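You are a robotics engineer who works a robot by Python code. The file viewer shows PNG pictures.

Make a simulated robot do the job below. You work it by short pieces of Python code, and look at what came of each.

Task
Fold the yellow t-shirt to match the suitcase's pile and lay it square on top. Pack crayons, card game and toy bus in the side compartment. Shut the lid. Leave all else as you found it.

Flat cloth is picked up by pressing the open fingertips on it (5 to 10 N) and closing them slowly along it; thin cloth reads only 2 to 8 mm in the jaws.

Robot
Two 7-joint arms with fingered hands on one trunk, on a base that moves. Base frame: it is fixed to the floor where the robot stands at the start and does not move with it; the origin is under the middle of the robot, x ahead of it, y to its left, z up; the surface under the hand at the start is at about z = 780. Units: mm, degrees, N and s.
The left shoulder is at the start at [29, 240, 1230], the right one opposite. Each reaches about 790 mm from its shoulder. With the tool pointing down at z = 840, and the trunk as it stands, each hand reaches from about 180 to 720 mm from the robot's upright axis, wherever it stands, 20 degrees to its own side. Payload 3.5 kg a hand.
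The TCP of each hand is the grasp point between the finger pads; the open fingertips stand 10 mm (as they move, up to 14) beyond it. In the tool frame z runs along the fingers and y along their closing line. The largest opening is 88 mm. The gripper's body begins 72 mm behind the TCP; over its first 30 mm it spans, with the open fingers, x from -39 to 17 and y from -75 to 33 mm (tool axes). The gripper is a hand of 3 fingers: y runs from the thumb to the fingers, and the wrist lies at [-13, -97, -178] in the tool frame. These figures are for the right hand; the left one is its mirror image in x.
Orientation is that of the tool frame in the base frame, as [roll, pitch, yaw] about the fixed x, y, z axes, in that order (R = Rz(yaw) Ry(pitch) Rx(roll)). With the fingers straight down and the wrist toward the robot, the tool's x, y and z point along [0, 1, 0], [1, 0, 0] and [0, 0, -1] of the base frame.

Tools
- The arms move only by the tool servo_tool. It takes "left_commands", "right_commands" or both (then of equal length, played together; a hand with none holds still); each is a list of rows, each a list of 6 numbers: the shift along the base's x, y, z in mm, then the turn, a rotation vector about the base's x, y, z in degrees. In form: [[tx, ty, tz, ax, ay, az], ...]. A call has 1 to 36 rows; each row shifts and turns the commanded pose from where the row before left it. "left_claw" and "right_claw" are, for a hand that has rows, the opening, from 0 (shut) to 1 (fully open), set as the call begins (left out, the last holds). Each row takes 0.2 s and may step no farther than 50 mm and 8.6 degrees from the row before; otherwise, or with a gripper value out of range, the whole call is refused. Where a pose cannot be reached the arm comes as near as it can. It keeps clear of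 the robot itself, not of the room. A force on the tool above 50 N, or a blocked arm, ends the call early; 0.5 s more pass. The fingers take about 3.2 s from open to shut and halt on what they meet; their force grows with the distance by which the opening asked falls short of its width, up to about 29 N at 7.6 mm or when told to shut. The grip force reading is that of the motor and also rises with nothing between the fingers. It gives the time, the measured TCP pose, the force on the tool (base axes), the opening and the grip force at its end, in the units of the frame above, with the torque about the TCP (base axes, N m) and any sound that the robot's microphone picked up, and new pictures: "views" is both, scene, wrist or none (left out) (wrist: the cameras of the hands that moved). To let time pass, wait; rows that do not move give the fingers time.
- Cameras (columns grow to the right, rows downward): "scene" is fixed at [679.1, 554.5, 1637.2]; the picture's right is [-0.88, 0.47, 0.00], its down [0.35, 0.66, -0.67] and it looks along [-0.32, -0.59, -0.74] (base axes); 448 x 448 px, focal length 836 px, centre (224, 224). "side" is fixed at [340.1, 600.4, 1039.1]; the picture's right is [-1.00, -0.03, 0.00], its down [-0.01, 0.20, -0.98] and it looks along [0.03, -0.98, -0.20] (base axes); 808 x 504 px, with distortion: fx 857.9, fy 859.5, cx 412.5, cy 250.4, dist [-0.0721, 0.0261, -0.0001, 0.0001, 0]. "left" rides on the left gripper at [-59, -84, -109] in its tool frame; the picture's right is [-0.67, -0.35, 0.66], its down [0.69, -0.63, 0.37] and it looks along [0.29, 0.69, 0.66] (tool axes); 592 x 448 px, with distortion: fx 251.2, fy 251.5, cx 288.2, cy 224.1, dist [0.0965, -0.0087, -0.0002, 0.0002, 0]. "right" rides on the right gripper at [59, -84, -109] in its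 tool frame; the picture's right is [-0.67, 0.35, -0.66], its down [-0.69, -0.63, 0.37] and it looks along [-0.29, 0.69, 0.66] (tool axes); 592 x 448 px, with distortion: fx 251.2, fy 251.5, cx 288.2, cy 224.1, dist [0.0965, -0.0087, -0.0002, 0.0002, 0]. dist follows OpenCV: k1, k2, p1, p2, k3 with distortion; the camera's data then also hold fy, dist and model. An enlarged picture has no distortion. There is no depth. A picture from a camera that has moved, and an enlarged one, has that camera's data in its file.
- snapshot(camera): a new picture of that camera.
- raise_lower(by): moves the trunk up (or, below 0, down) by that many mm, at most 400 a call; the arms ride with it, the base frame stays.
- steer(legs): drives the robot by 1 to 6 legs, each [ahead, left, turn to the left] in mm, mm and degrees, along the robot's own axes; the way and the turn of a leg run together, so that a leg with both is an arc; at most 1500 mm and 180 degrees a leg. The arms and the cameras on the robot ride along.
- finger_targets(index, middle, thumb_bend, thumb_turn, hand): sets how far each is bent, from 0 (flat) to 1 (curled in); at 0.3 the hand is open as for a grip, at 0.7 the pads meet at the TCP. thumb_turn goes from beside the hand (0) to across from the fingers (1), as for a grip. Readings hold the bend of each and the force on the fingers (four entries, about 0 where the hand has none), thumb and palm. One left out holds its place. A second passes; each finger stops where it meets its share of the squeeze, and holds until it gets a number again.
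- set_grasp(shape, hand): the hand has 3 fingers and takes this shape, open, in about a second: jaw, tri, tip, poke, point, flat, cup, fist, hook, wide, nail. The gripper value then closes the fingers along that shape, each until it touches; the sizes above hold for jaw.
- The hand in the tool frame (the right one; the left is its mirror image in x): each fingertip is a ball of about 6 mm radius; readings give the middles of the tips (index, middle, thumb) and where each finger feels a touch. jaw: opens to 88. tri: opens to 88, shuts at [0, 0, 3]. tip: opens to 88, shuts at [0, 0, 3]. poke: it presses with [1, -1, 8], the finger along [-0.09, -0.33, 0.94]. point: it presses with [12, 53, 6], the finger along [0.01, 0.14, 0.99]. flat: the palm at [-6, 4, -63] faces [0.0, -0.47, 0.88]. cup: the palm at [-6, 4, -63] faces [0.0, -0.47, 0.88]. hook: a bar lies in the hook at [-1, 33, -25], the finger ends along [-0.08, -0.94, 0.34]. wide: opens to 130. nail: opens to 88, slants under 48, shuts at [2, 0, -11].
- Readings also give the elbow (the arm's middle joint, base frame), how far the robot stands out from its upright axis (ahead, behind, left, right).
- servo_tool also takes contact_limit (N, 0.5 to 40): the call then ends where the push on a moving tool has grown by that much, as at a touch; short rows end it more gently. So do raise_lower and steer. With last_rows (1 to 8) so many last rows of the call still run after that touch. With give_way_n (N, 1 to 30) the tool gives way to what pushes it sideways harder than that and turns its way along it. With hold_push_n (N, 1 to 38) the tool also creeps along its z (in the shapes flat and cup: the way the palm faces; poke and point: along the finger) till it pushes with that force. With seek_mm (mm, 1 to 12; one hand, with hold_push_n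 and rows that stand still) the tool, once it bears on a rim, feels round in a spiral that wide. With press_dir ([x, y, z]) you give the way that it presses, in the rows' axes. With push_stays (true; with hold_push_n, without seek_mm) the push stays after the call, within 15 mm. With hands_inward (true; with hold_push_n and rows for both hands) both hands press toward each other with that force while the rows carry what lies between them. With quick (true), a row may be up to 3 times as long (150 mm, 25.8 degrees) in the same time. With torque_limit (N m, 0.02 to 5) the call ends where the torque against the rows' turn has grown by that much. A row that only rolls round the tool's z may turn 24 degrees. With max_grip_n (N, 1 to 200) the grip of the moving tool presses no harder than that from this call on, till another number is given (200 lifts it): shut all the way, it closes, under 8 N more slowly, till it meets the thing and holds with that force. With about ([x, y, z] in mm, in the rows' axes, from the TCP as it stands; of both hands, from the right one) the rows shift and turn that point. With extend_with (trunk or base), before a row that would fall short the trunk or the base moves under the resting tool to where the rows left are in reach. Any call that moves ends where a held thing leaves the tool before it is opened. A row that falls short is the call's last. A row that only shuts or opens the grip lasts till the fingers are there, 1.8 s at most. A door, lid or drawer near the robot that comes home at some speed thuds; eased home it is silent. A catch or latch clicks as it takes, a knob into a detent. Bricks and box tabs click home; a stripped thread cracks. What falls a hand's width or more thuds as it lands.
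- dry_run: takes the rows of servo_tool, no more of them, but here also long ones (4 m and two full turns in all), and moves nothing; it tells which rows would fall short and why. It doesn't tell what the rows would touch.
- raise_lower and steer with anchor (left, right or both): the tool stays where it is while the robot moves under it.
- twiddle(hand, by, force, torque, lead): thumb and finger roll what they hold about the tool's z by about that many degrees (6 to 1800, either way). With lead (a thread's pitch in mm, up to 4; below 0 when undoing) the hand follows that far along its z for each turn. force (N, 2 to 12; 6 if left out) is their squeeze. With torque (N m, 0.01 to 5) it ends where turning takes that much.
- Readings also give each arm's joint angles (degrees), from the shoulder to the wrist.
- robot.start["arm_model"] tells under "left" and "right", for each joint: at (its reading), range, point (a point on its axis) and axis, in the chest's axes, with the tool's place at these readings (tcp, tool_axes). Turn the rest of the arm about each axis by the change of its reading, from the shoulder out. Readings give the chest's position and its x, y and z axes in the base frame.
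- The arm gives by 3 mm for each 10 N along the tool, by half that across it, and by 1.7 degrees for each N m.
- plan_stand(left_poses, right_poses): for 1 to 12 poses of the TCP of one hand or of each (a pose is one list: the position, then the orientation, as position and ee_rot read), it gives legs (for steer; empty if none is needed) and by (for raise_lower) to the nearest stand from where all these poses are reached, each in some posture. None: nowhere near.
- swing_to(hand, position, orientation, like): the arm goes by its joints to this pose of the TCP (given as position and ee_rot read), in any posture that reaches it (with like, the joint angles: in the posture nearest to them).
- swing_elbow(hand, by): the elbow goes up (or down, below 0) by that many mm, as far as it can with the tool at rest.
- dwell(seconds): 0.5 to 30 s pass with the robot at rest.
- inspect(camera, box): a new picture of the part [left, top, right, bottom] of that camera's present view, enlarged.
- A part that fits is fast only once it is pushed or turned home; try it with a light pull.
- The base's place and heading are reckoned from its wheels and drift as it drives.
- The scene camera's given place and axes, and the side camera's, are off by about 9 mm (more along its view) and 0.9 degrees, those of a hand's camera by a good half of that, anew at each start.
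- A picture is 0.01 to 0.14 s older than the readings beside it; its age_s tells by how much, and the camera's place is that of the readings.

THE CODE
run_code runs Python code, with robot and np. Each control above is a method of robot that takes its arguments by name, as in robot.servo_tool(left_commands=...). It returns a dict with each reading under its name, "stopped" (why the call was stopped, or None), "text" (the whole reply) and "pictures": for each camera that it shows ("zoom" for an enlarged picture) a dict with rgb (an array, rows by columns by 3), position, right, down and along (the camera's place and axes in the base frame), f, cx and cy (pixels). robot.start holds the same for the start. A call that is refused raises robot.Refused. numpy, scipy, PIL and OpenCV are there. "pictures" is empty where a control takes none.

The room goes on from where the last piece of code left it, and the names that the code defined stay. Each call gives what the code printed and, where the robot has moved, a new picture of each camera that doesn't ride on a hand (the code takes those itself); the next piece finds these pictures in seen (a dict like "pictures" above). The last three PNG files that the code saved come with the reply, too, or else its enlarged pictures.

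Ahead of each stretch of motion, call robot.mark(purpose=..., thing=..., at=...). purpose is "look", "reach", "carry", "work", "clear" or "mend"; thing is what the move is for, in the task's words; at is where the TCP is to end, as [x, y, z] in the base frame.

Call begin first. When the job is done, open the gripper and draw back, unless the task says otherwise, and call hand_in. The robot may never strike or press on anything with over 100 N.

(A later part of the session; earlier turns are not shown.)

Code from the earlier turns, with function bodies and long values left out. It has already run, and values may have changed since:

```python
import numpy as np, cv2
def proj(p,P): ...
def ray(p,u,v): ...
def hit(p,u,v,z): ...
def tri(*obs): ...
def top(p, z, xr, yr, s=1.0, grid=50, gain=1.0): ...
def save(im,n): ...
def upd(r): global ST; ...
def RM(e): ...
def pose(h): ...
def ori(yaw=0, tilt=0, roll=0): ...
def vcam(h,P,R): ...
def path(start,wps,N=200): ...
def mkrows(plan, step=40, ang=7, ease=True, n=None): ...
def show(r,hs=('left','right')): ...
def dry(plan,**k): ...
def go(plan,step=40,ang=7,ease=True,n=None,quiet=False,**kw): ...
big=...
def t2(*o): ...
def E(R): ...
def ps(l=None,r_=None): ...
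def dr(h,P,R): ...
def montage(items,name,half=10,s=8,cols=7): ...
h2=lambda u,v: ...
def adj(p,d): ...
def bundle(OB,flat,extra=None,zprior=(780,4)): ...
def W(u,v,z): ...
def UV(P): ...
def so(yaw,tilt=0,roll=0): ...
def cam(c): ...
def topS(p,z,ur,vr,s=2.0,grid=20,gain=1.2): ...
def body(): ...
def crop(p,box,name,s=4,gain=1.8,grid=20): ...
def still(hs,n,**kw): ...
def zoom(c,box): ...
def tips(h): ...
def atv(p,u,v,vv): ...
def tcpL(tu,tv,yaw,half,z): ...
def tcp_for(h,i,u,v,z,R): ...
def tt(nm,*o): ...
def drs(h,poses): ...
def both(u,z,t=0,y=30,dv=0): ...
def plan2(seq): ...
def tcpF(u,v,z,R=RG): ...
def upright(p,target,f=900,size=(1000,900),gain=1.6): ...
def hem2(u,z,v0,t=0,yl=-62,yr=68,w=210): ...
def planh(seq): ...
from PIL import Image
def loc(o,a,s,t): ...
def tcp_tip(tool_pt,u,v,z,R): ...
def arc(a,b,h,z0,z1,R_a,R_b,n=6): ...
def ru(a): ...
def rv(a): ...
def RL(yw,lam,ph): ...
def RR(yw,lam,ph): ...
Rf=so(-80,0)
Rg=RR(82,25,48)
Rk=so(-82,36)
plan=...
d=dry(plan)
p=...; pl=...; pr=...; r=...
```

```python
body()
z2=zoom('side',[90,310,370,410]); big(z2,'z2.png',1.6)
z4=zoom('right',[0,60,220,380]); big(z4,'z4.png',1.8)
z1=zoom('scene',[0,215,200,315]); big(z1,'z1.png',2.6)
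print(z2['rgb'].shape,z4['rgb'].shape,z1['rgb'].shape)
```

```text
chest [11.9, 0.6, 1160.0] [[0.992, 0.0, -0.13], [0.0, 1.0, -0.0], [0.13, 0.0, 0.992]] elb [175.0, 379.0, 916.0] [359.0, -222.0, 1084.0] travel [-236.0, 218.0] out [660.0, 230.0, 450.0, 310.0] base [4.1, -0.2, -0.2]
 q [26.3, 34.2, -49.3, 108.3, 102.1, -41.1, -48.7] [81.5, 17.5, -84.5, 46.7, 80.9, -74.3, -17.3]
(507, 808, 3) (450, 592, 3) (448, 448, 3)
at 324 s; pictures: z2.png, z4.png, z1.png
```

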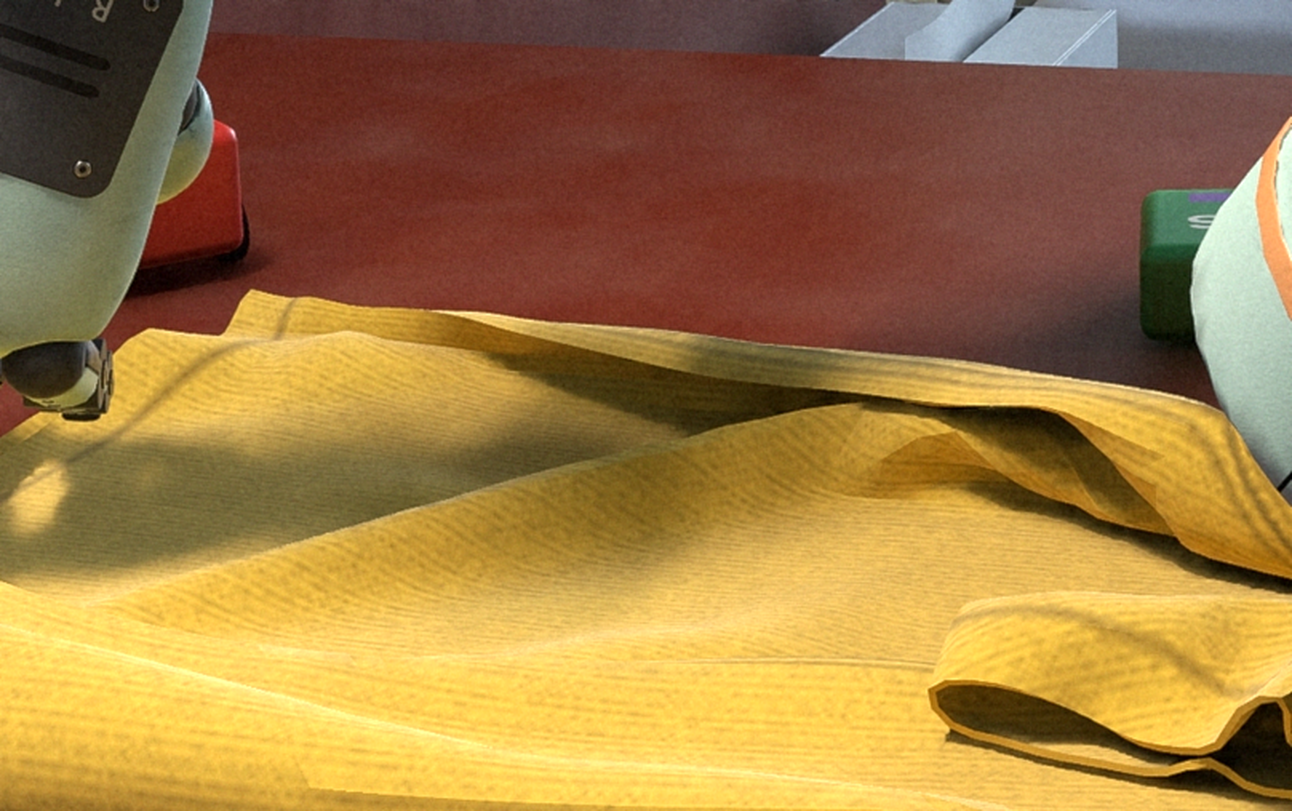

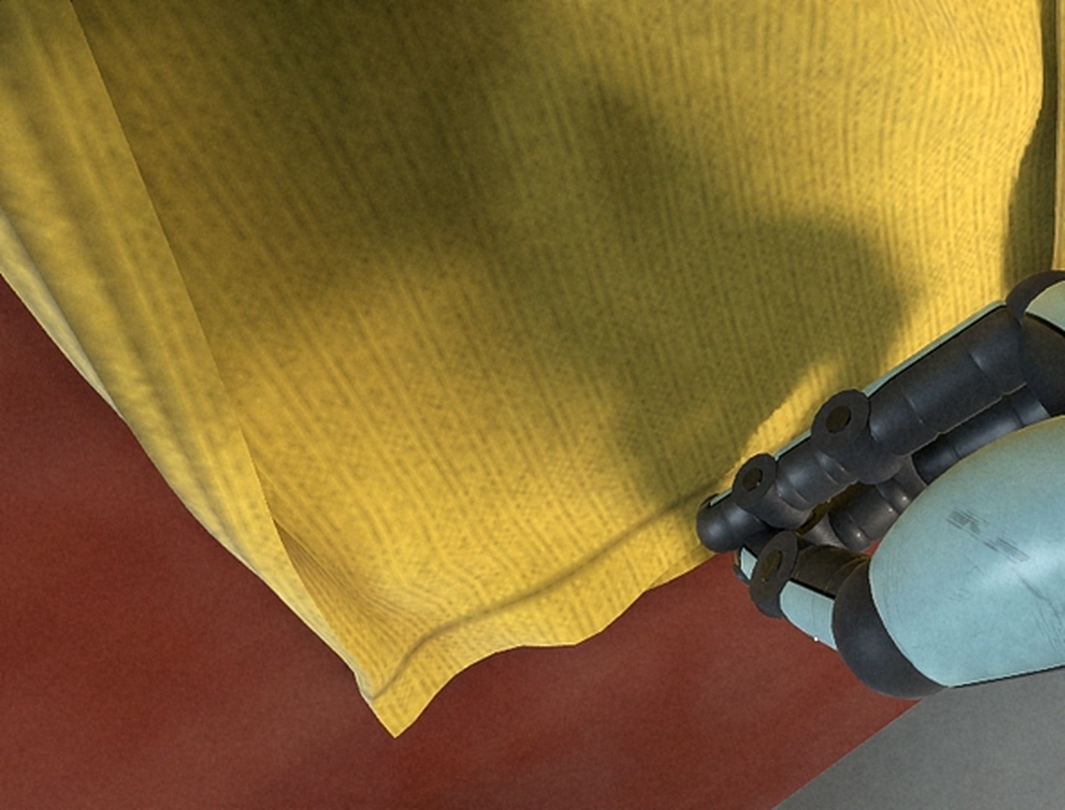

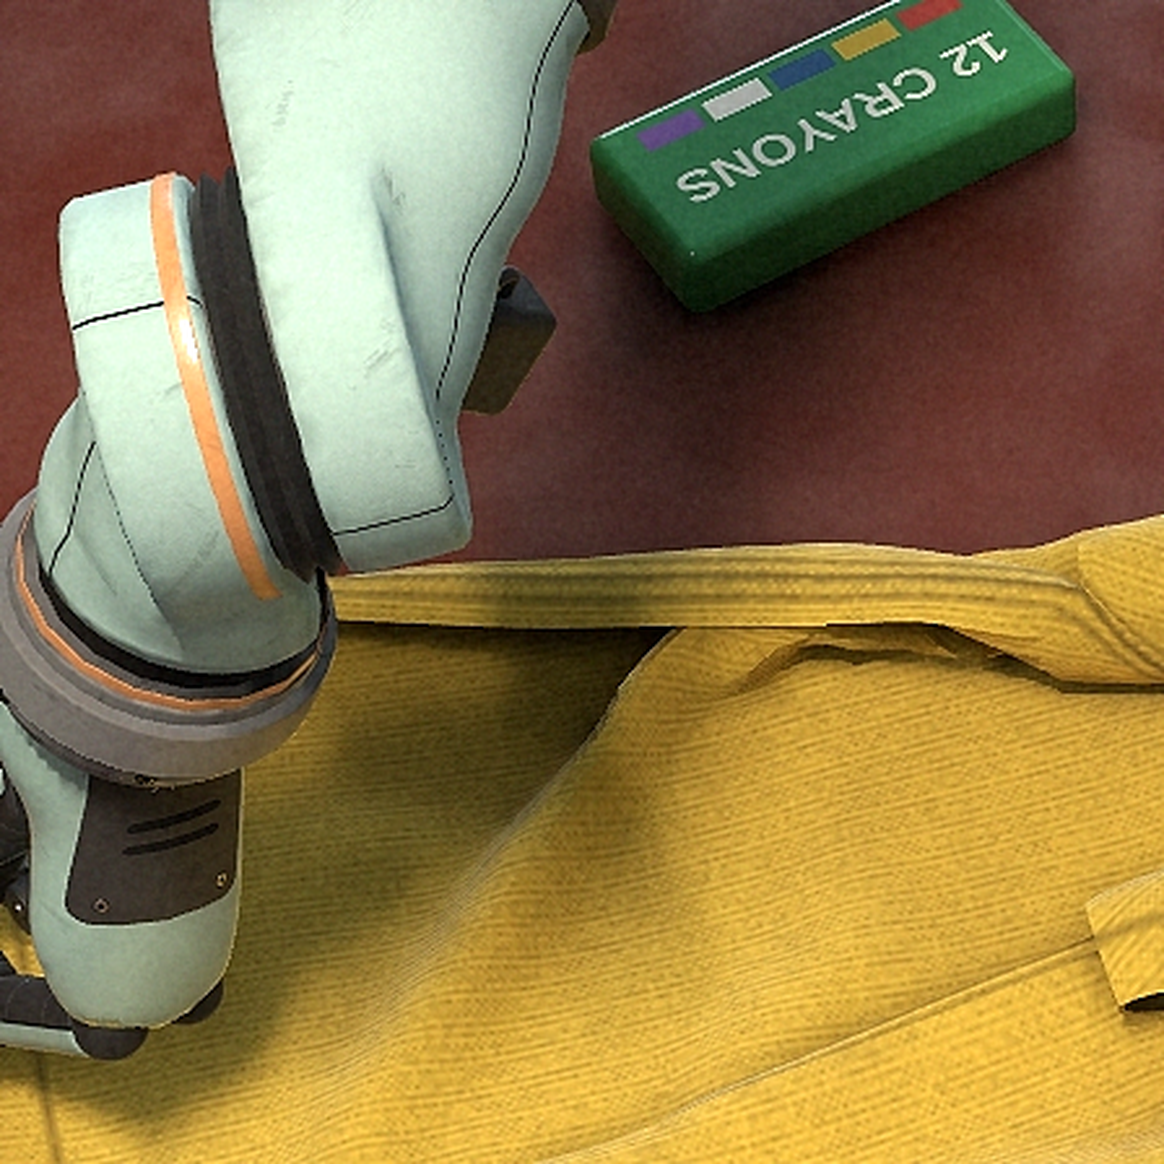

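```python
tt('corner',(z2,1.6,251,291),(z4,1.8,395,737))
tt('stitch',(z2,1.6,296,297),(z4,1.8,368,700))
tt('x',(z2,1.6,440,311),(z4,1.8,290,565))
for (a,b) in [(368,700),(330,630),(275,520),(215,370),(150,200)]:
    for z in (795,805):
        k=1/1.8
        print((a,b),z,np.round(UV(hit(z4,a*k,b*k,z)),0),end='; ')
    print()
for (a,b) in [(296,297),(400,308),(500,325),(600,352),(700,375)]:
    print((a,b),[ (z,np.round(UV(hit(z2,a/1.6,b/1.6,z)),0)) for z in (795,800,805)])
```

```text
corner [ 384.4 -153.1] 799.9 [1.5, 1.5]
stitch [ 372.3 -149.3] 800.0 [1.2, 1.2]
x [ 335.3 -134.6] 803.2 [2.5, 2.5]
(368, 700) 795 [ 378. -153.]; (368, 700) 805 [ 369. -146.]; 
(330, 630) 795 [ 359. -145.]; (330, 630) 805 [ 352. -139.]; 
(275, 520) 795 [ 334. -135.]; (275, 520) 805 [ 329. -129.]; 
(215, 370) 795 [ 310. -122.]; (215, 370) 805 [ 307. -118.]; 
(150, 200) 795 [ 289. -111.]; (150, 200) 805 [ 288. -108.]; 
(296, 297) [(795, array([ 378., -163.])), (800, array([ 370., -148.])), (805, array([ 363., -132.]))]
(400, 308) [(795, array([ 352., -159.])), (800, array([ 345., -144.])), (805, array([ 338., -128.]))]
(500, 325) [(795, array([ 327., -150.])), (800, array([ 320., -135.])), (805, array([ 314., -120.]))]
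(600, 352) [(795, array([ 299., -136.])), (800, array([ 293., -121.])), (805, array([ 287., -106.]))]
(700, 375) [(795, array([ 274., -125.])), (800, array([ 268., -110.])), (805, array([263., -96.]))]
at 324 s; pictures: none, as the robot has not moved
```

```python
Rw=RR(72,3,0)
plan={'right':[(W(372,-105,840),RR(78,14,24)),(W(358,-143,825),Rw),(W(358,-144,793.5),Rw)]}
d=dry(plan)
robot.mark(purpose='mend',thing='yellow t-shirt',at=list(W(358,-144,793)))
r=go(plan,right_claw=0.36,step=25)
print(tips('right'))
pr=cam('right'); big(pr,'r0.png',1.5)
r=still(['right'],8,right_claw=0)
pr=cam('right'); big(pr,'r.png',1.5)
z2=zoom('side',[60,290,300,410]); big(z2,'z2.png',1.4)
```

```text
every row is in reach
right fingertips at the last pose, as now bent (base frame): [[597.0, -166.0, 789.0], [612.0, -177.0, 791.0], [604.0, -172.0, 796.0]]
t 327.8 stopped: None
  right [602.9, -171.9, 793.9] [179.0, 2.8, 155.6] F [-0.4, -1.7, -1.2] gap 30.5 grip 0.1
   ["right joints allow a turn about the tool's z of: [20.0, -30.0]"]
[[360.1, -119.9, 790.2], [373.8, -124.4, 791.5], [351.6, -163.5, 790.5]]
t 331.2 stopped: None
  right [602.9, -171.9, 793.9] [179.0, 2.8, 155.6] F [-0.4, -1.6, -1.2] gap 0.0 grip 28.8
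   ["right joints allow a turn about the tool's z of: [20.0, -30.0]"]
at 331 s; pictures: scene, side, r0.png, r.png, z2.png
```

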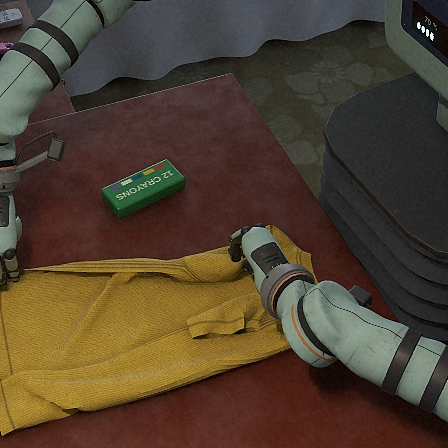

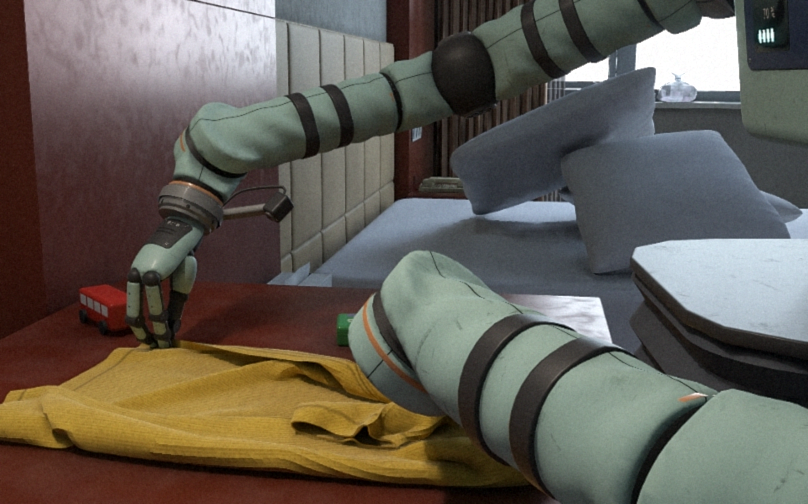

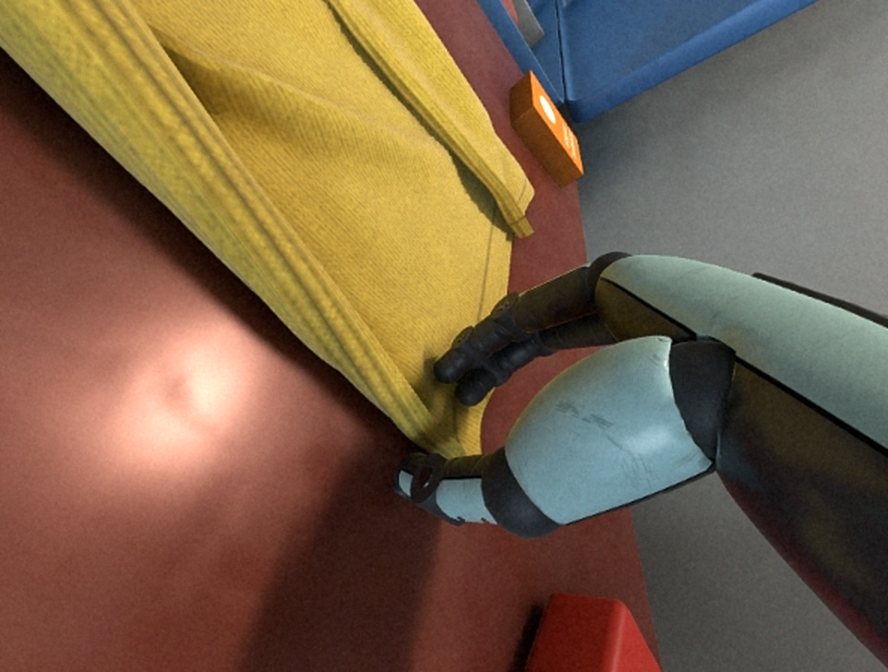

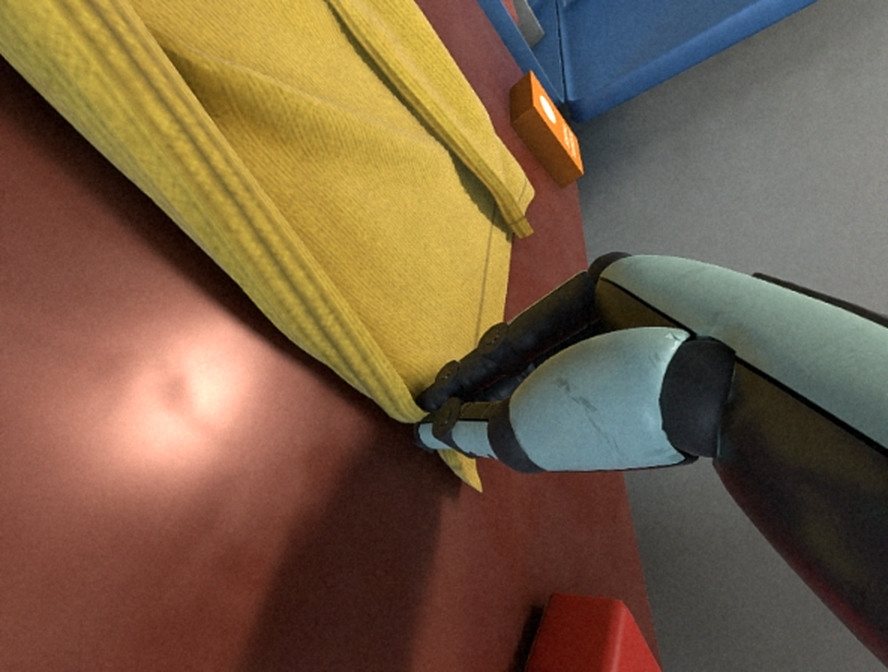

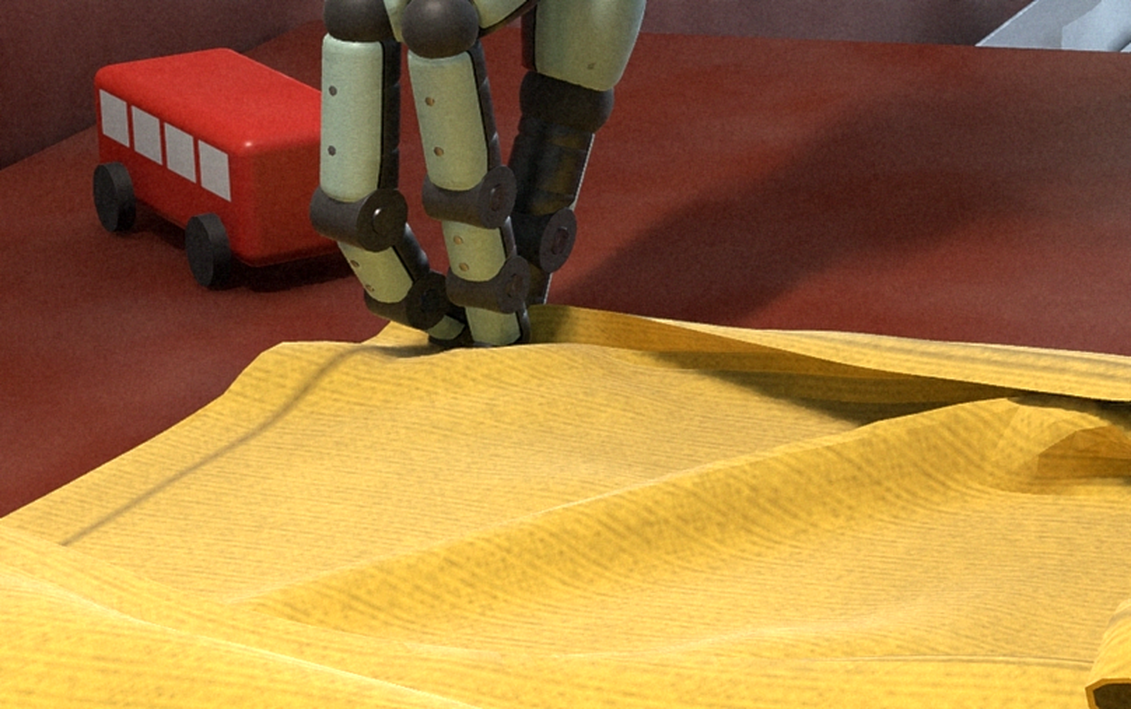

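```python
plan={'right':[(W(366,-130,825),RR(76,8,12)),(W(374,-105,848),RR(80,16,32))],
      'left':[(W(76,-62,848),Rk),(W(76,-80,874),Rk)]}
d=dry(plan)
robot.mark(purpose='work',thing='yellow t-shirt',at=list(W(379,-60,808)))
r=go(plan,step=14,ang=5)
pl=cam('left'); pr=cam('right')
Image.fromarray(np.hstack([pl['rgb'],pr['rgb']])).resize((1776,672)).save('lr.png')
z2=zoom('side',[0,220,600,500]); big(z2,'z2.png',1.5)
```

```text
every row is in reach
left fingertips at the last pose, as now bent (base frame): [[324.0, -79.0, 872.0], [339.0, -80.0, 871.0], [330.0, -69.0, 866.0]]
right fingertips at the last pose, as now bent (base frame): [[620.0, -136.0, 841.0], [632.0, -138.0, 848.0], [622.0, -142.0, 848.0]]
t 334.0 stopped: None
  right [623.1, -136.6, 847.5] [-149.5, 19.0, 173.1] F [2.3, 0.3, -0.3] gap 0.0 grip 29.1
  left [329.7, -77.4, 873.9] [143.9, -0.2, 1.2] F [2.2, 1.3, -0.4] gap 0.0 grip 28.6
   ["left joints allow a turn about the tool's z of: [360.0, -70.0]", "right joints allow a turn about the tool's z of: [140.0, -30.0]"]
at 335 s; pictures: scene, side, lr.png, z2.png
```

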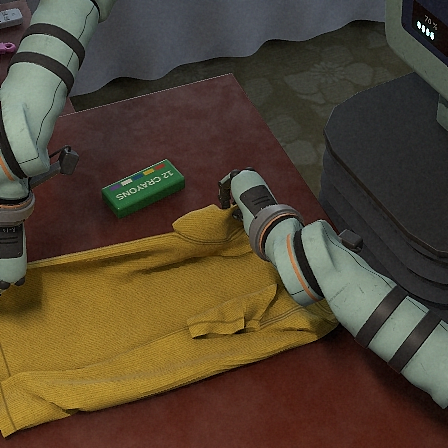

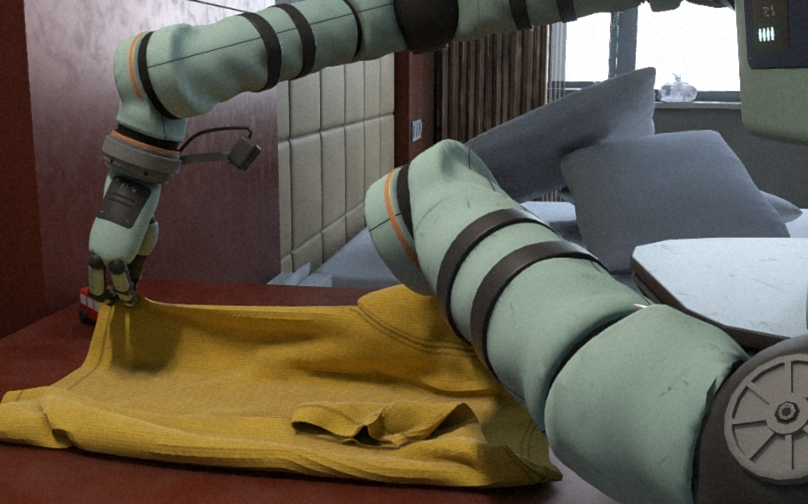

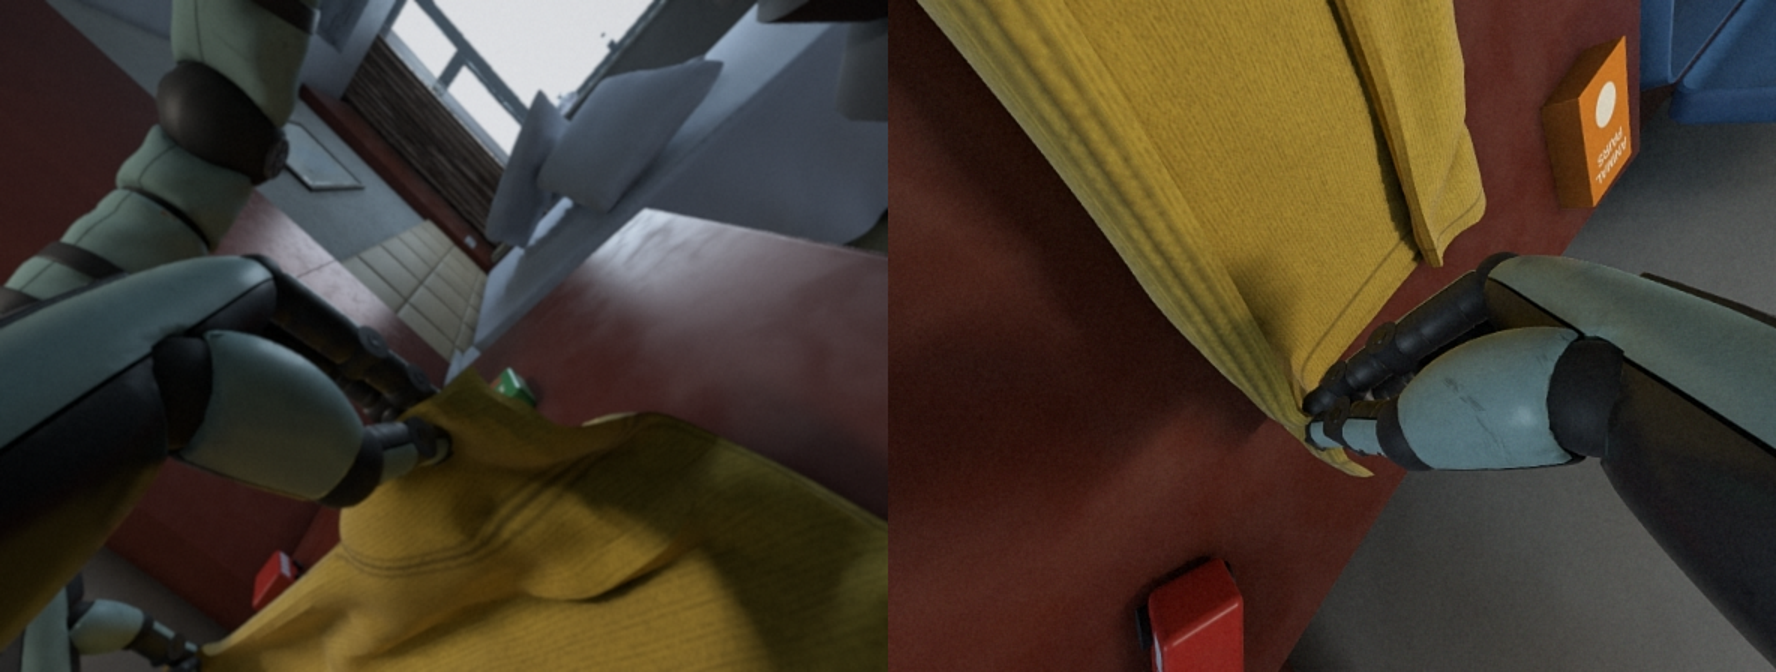

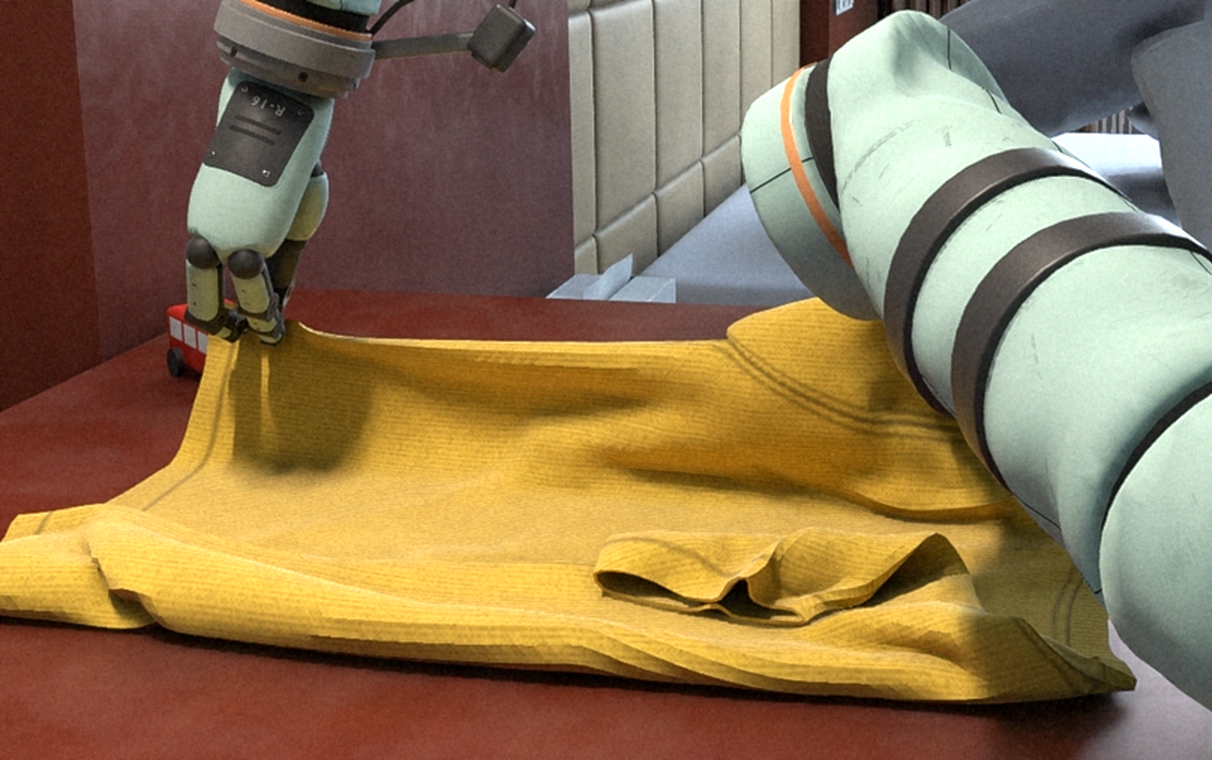

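```python
plan={'right':[(W(377,-105,853),RR(80,18,36))],'left':[(W(76,-92,897),Rk)]}
r=go(plan,step=10,ang=5)
pl=cam('left'); pr=cam('right')
Image.fromarray(np.hstack([pl['rgb'],pr['rgb']])).resize((1776,672)).save('lr.png')
z1=zoom('scene',[0,150,360,448]); big(z1,'z1.png',2.4)
```

```text
t 336.2 stopped: None
  right [625.7, -136.5, 853.2] [-145.2, 20.0, 175.9] F [2.6, -0.2, -1.1] gap 0.0 grip 28.7
  left [328.8, -90.1, 896.8] [144.0, -0.2, 1.8] F [0.6, 1.2, 0.5] gap 0.0 grip 28.7
   ["left joints allow a turn about the tool's z of: [360.0, -70.0]", "right joints allow a turn about the tool's z of: [140.0, -30.0]"]
at 336 s; pictures: scene, side, lr.png, z1.png
```

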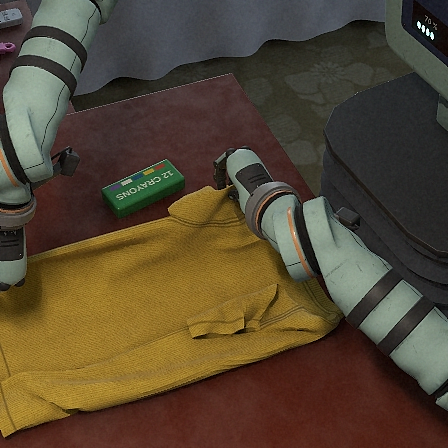

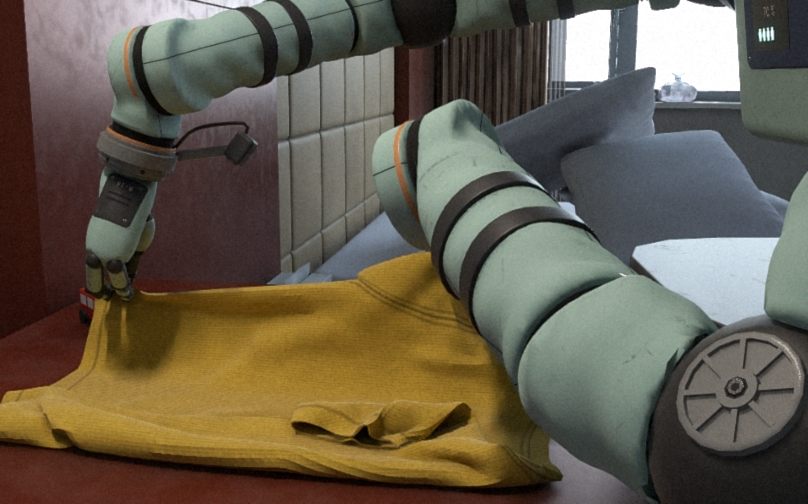

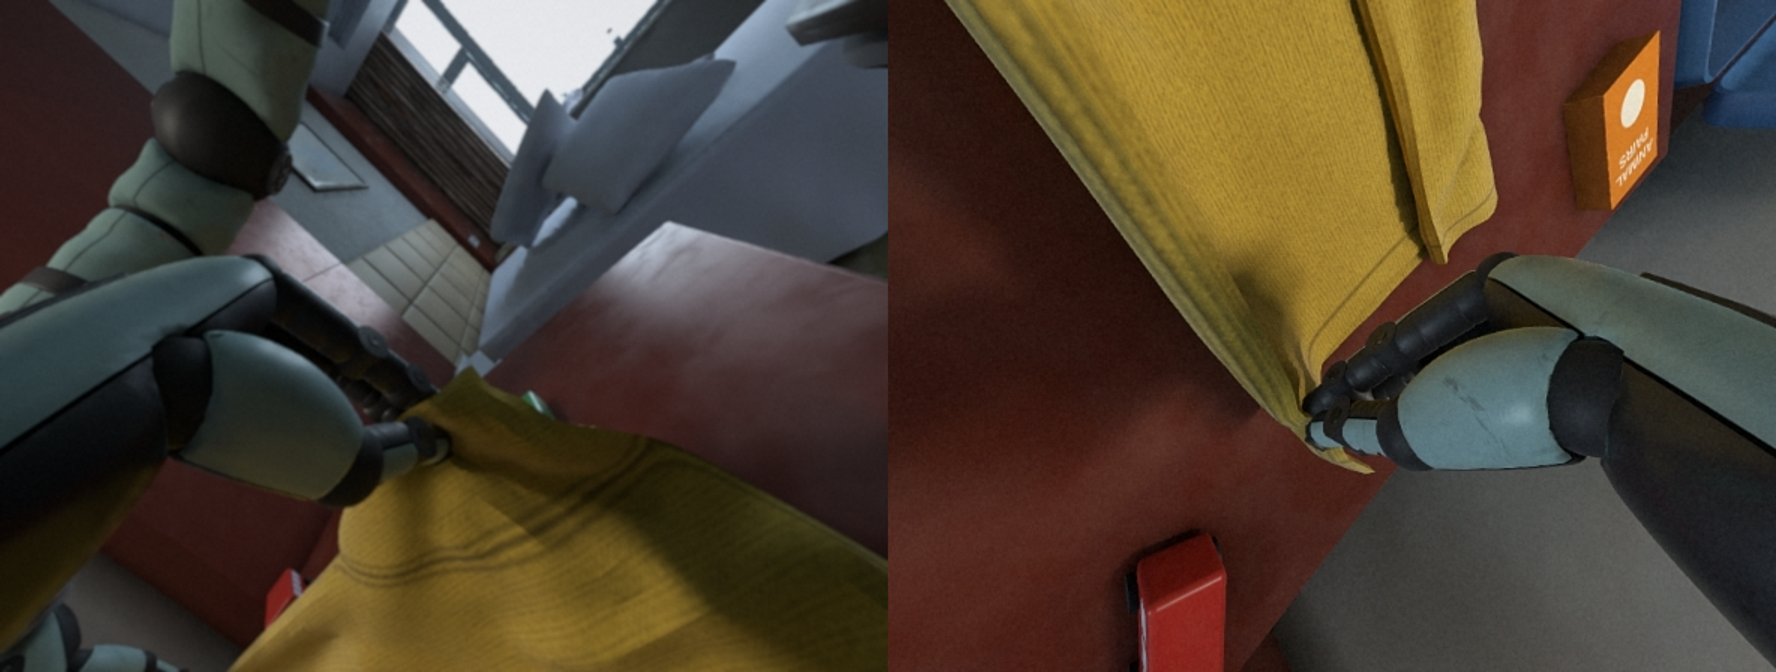

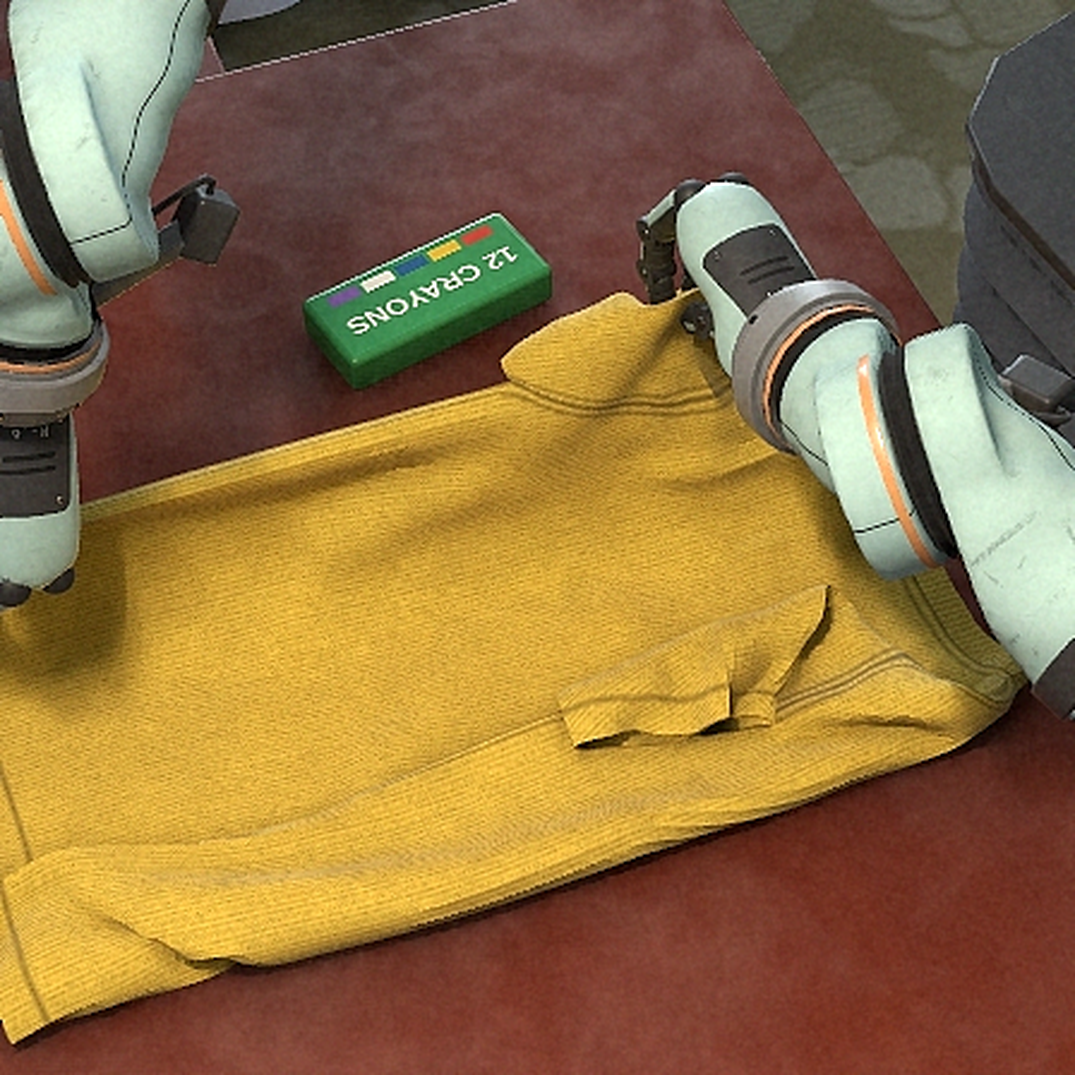

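```python
Rg=RR(82,22,48)
plan={'right':[(W(379,-90,850),RR(81,20,44)),(W(380,-87,834),Rg),(W(380,-76,819),Rg),(W(380,-62,808),Rg)],
      'left':[(W(77,-66,890),Rk),(W(77,-66,860),Rk),(W(78,-54,837),Rk),(W(78,-36,820),Rk)]}
d=dry(plan)
r=go(plan,step=12,ang=5)
p=cam('scene')
Image.fromarray(topS(p,787,(-60,460),(-220,140),2.2,20)).save('top.png')
pl=cam('left'); pr=cam('right')
Image.fromarray(np.hstack([pl['rgb'],pr['rgb']])).resize((1776,672)).save('lr.png')
b=topS(pr,787,(220,480),(-180,120),3,20)
Image.fromarray(b).save('t2.png')
```

```text
every row is in reach
left fingertips at the last pose, as now bent (base frame): [[330.0, -36.0, 818.0], [345.0, -36.0, 818.0], [336.0, -26.0, 812.0]]
right fingertips at the last pose, as now bent (base frame): [[631.0, -95.0, 803.0], [643.0, -95.0, 808.0], [635.0, -99.0, 809.0]]
t 339.6 stopped: None
  right [633.7, -94.1, 807.6] [-131.6, 20.6, -175.3] F [2.5, -1.3, -0.2] gap 0.0 grip 28.8
  left [336.3, -33.5, 820.4] [143.8, 0.3, 1.5] F [1.4, -1.0, 0.8] gap 0.0 grip 29.2
   ["left joints allow a turn about the tool's z of: [340.0, -80.0]", "right joints allow a turn about the tool's z of: [110.0, -10.0]"]
at 340 s; pictures: scene, side, top.png, lr.png, t2.png
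```

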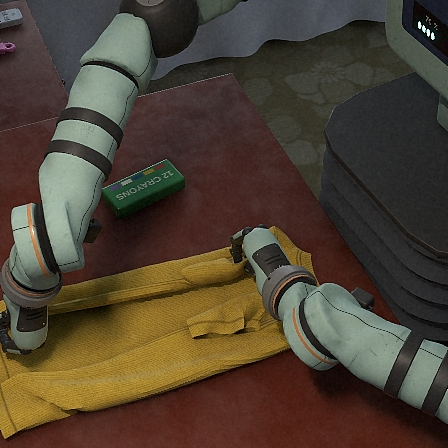

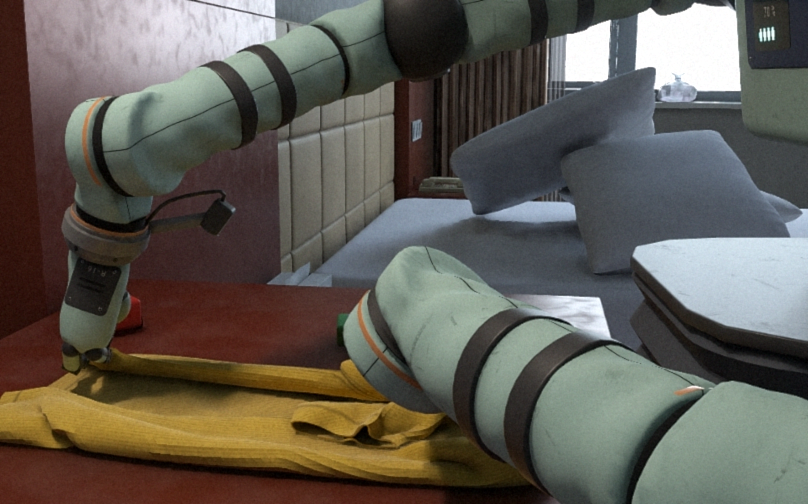

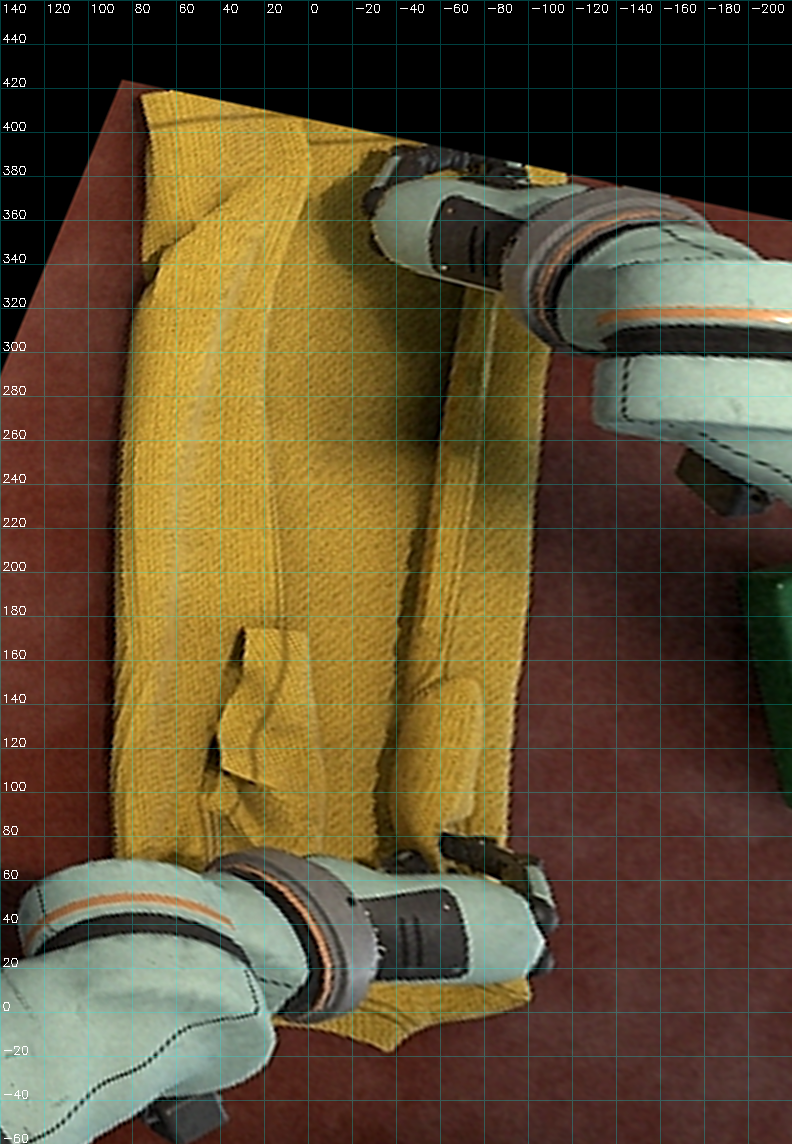

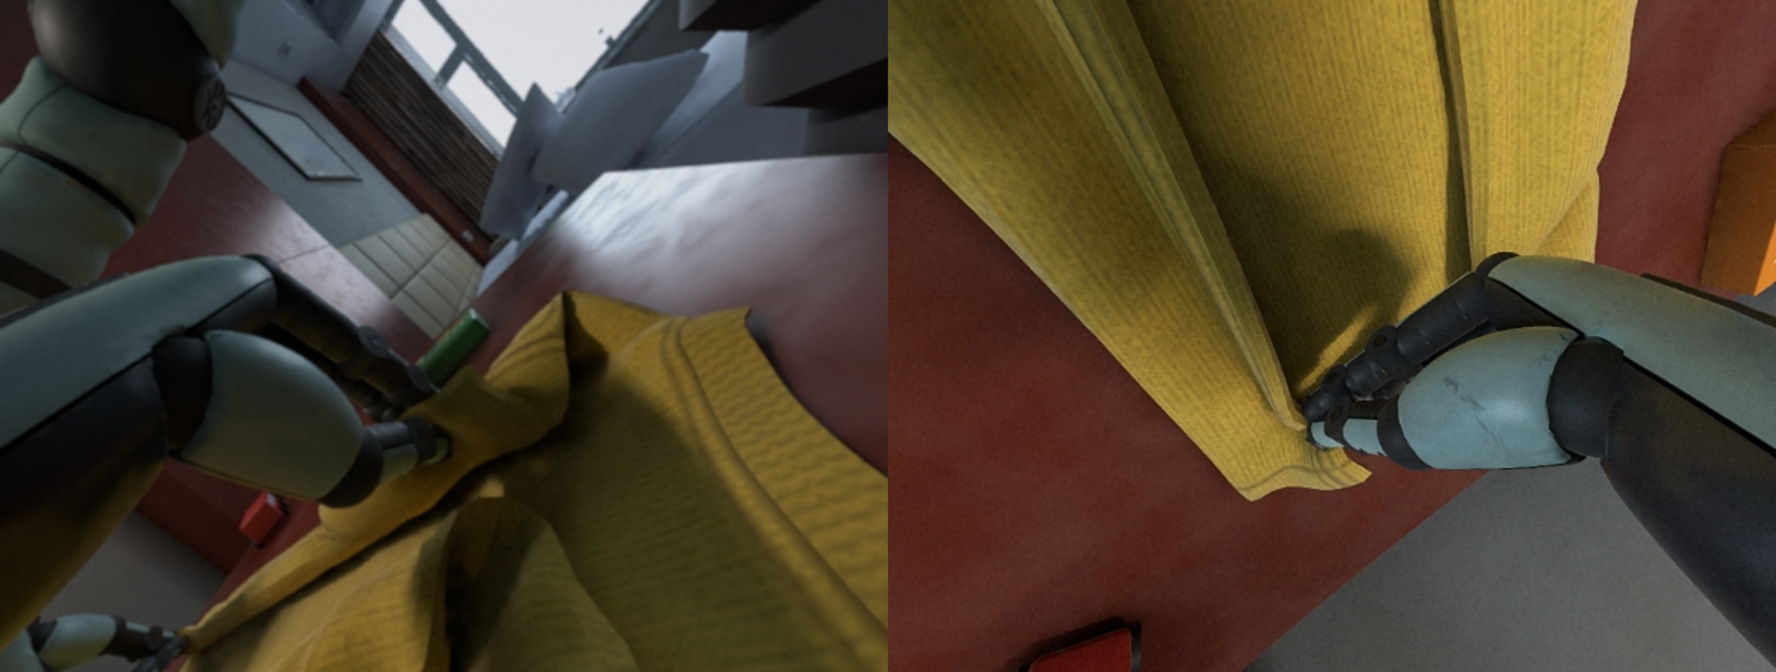

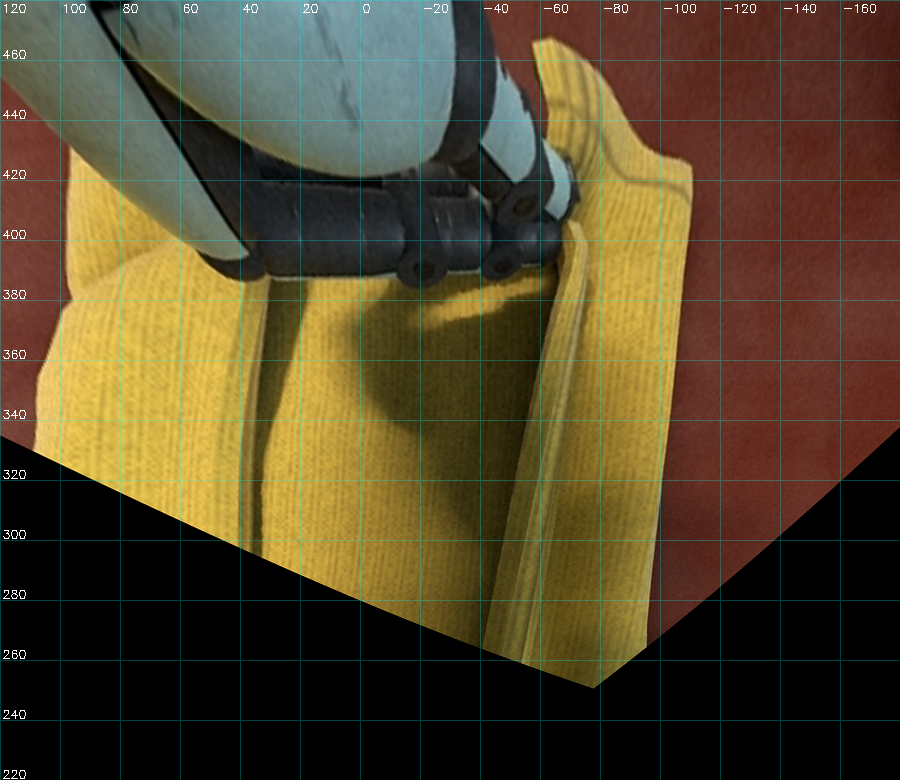

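```python
Rg2=RR(82,24,44)
plan={'right':[(W(381,-35,806),Rg2)],'left':[(W(78,-20,821),Rk)]}
d=dry(plan)
r=go(plan,step=8)
p=cam('scene')
Image.fromarray(topS(p,788,(-60,460),(-220,140),2.2,20)).save('top.png')
pl=cam('left'); pr=cam('right')
Image.fromarray(np.hstack([pl['rgb'],pr['rgb']])).resize((1776,672)).save('lr.png')
b=topS(pr,787,(220,480),(-180,120),3,20)
Image.fromarray(b).save('t2.png')
```

```text
every row is in reach
left fingertips at the last pose, as now bent (base frame): [[333.0, -21.0, 819.0], [348.0, -22.0, 819.0], [338.0, -10.0, 813.0]]
right fingertips at the last pose, as now bent (base frame): [[633.0, -70.0, 802.0], [647.0, -68.0, 807.0], [639.0, -72.0, 807.0]]
t 340.9 stopped: None
  right [637.6, -67.7, 806.3] [-135.2, 22.5, -175.3] F [2.2, -0.9, 0.3] gap 0.0 grip 29.4
  left [339.0, -17.9, 820.3] [144.2, 0.1, 1.4] F [0.9, -1.4, 0.1] gap 0.0 grip 28.8
   ["left joints allow a turn about the tool's z of: [340.0, -80.0]", "right joints allow a turn about the tool's z of: [100.0, -10.0]"]
at 342 s; pictures: scene, side, top.png, lr.png, t2.png
```

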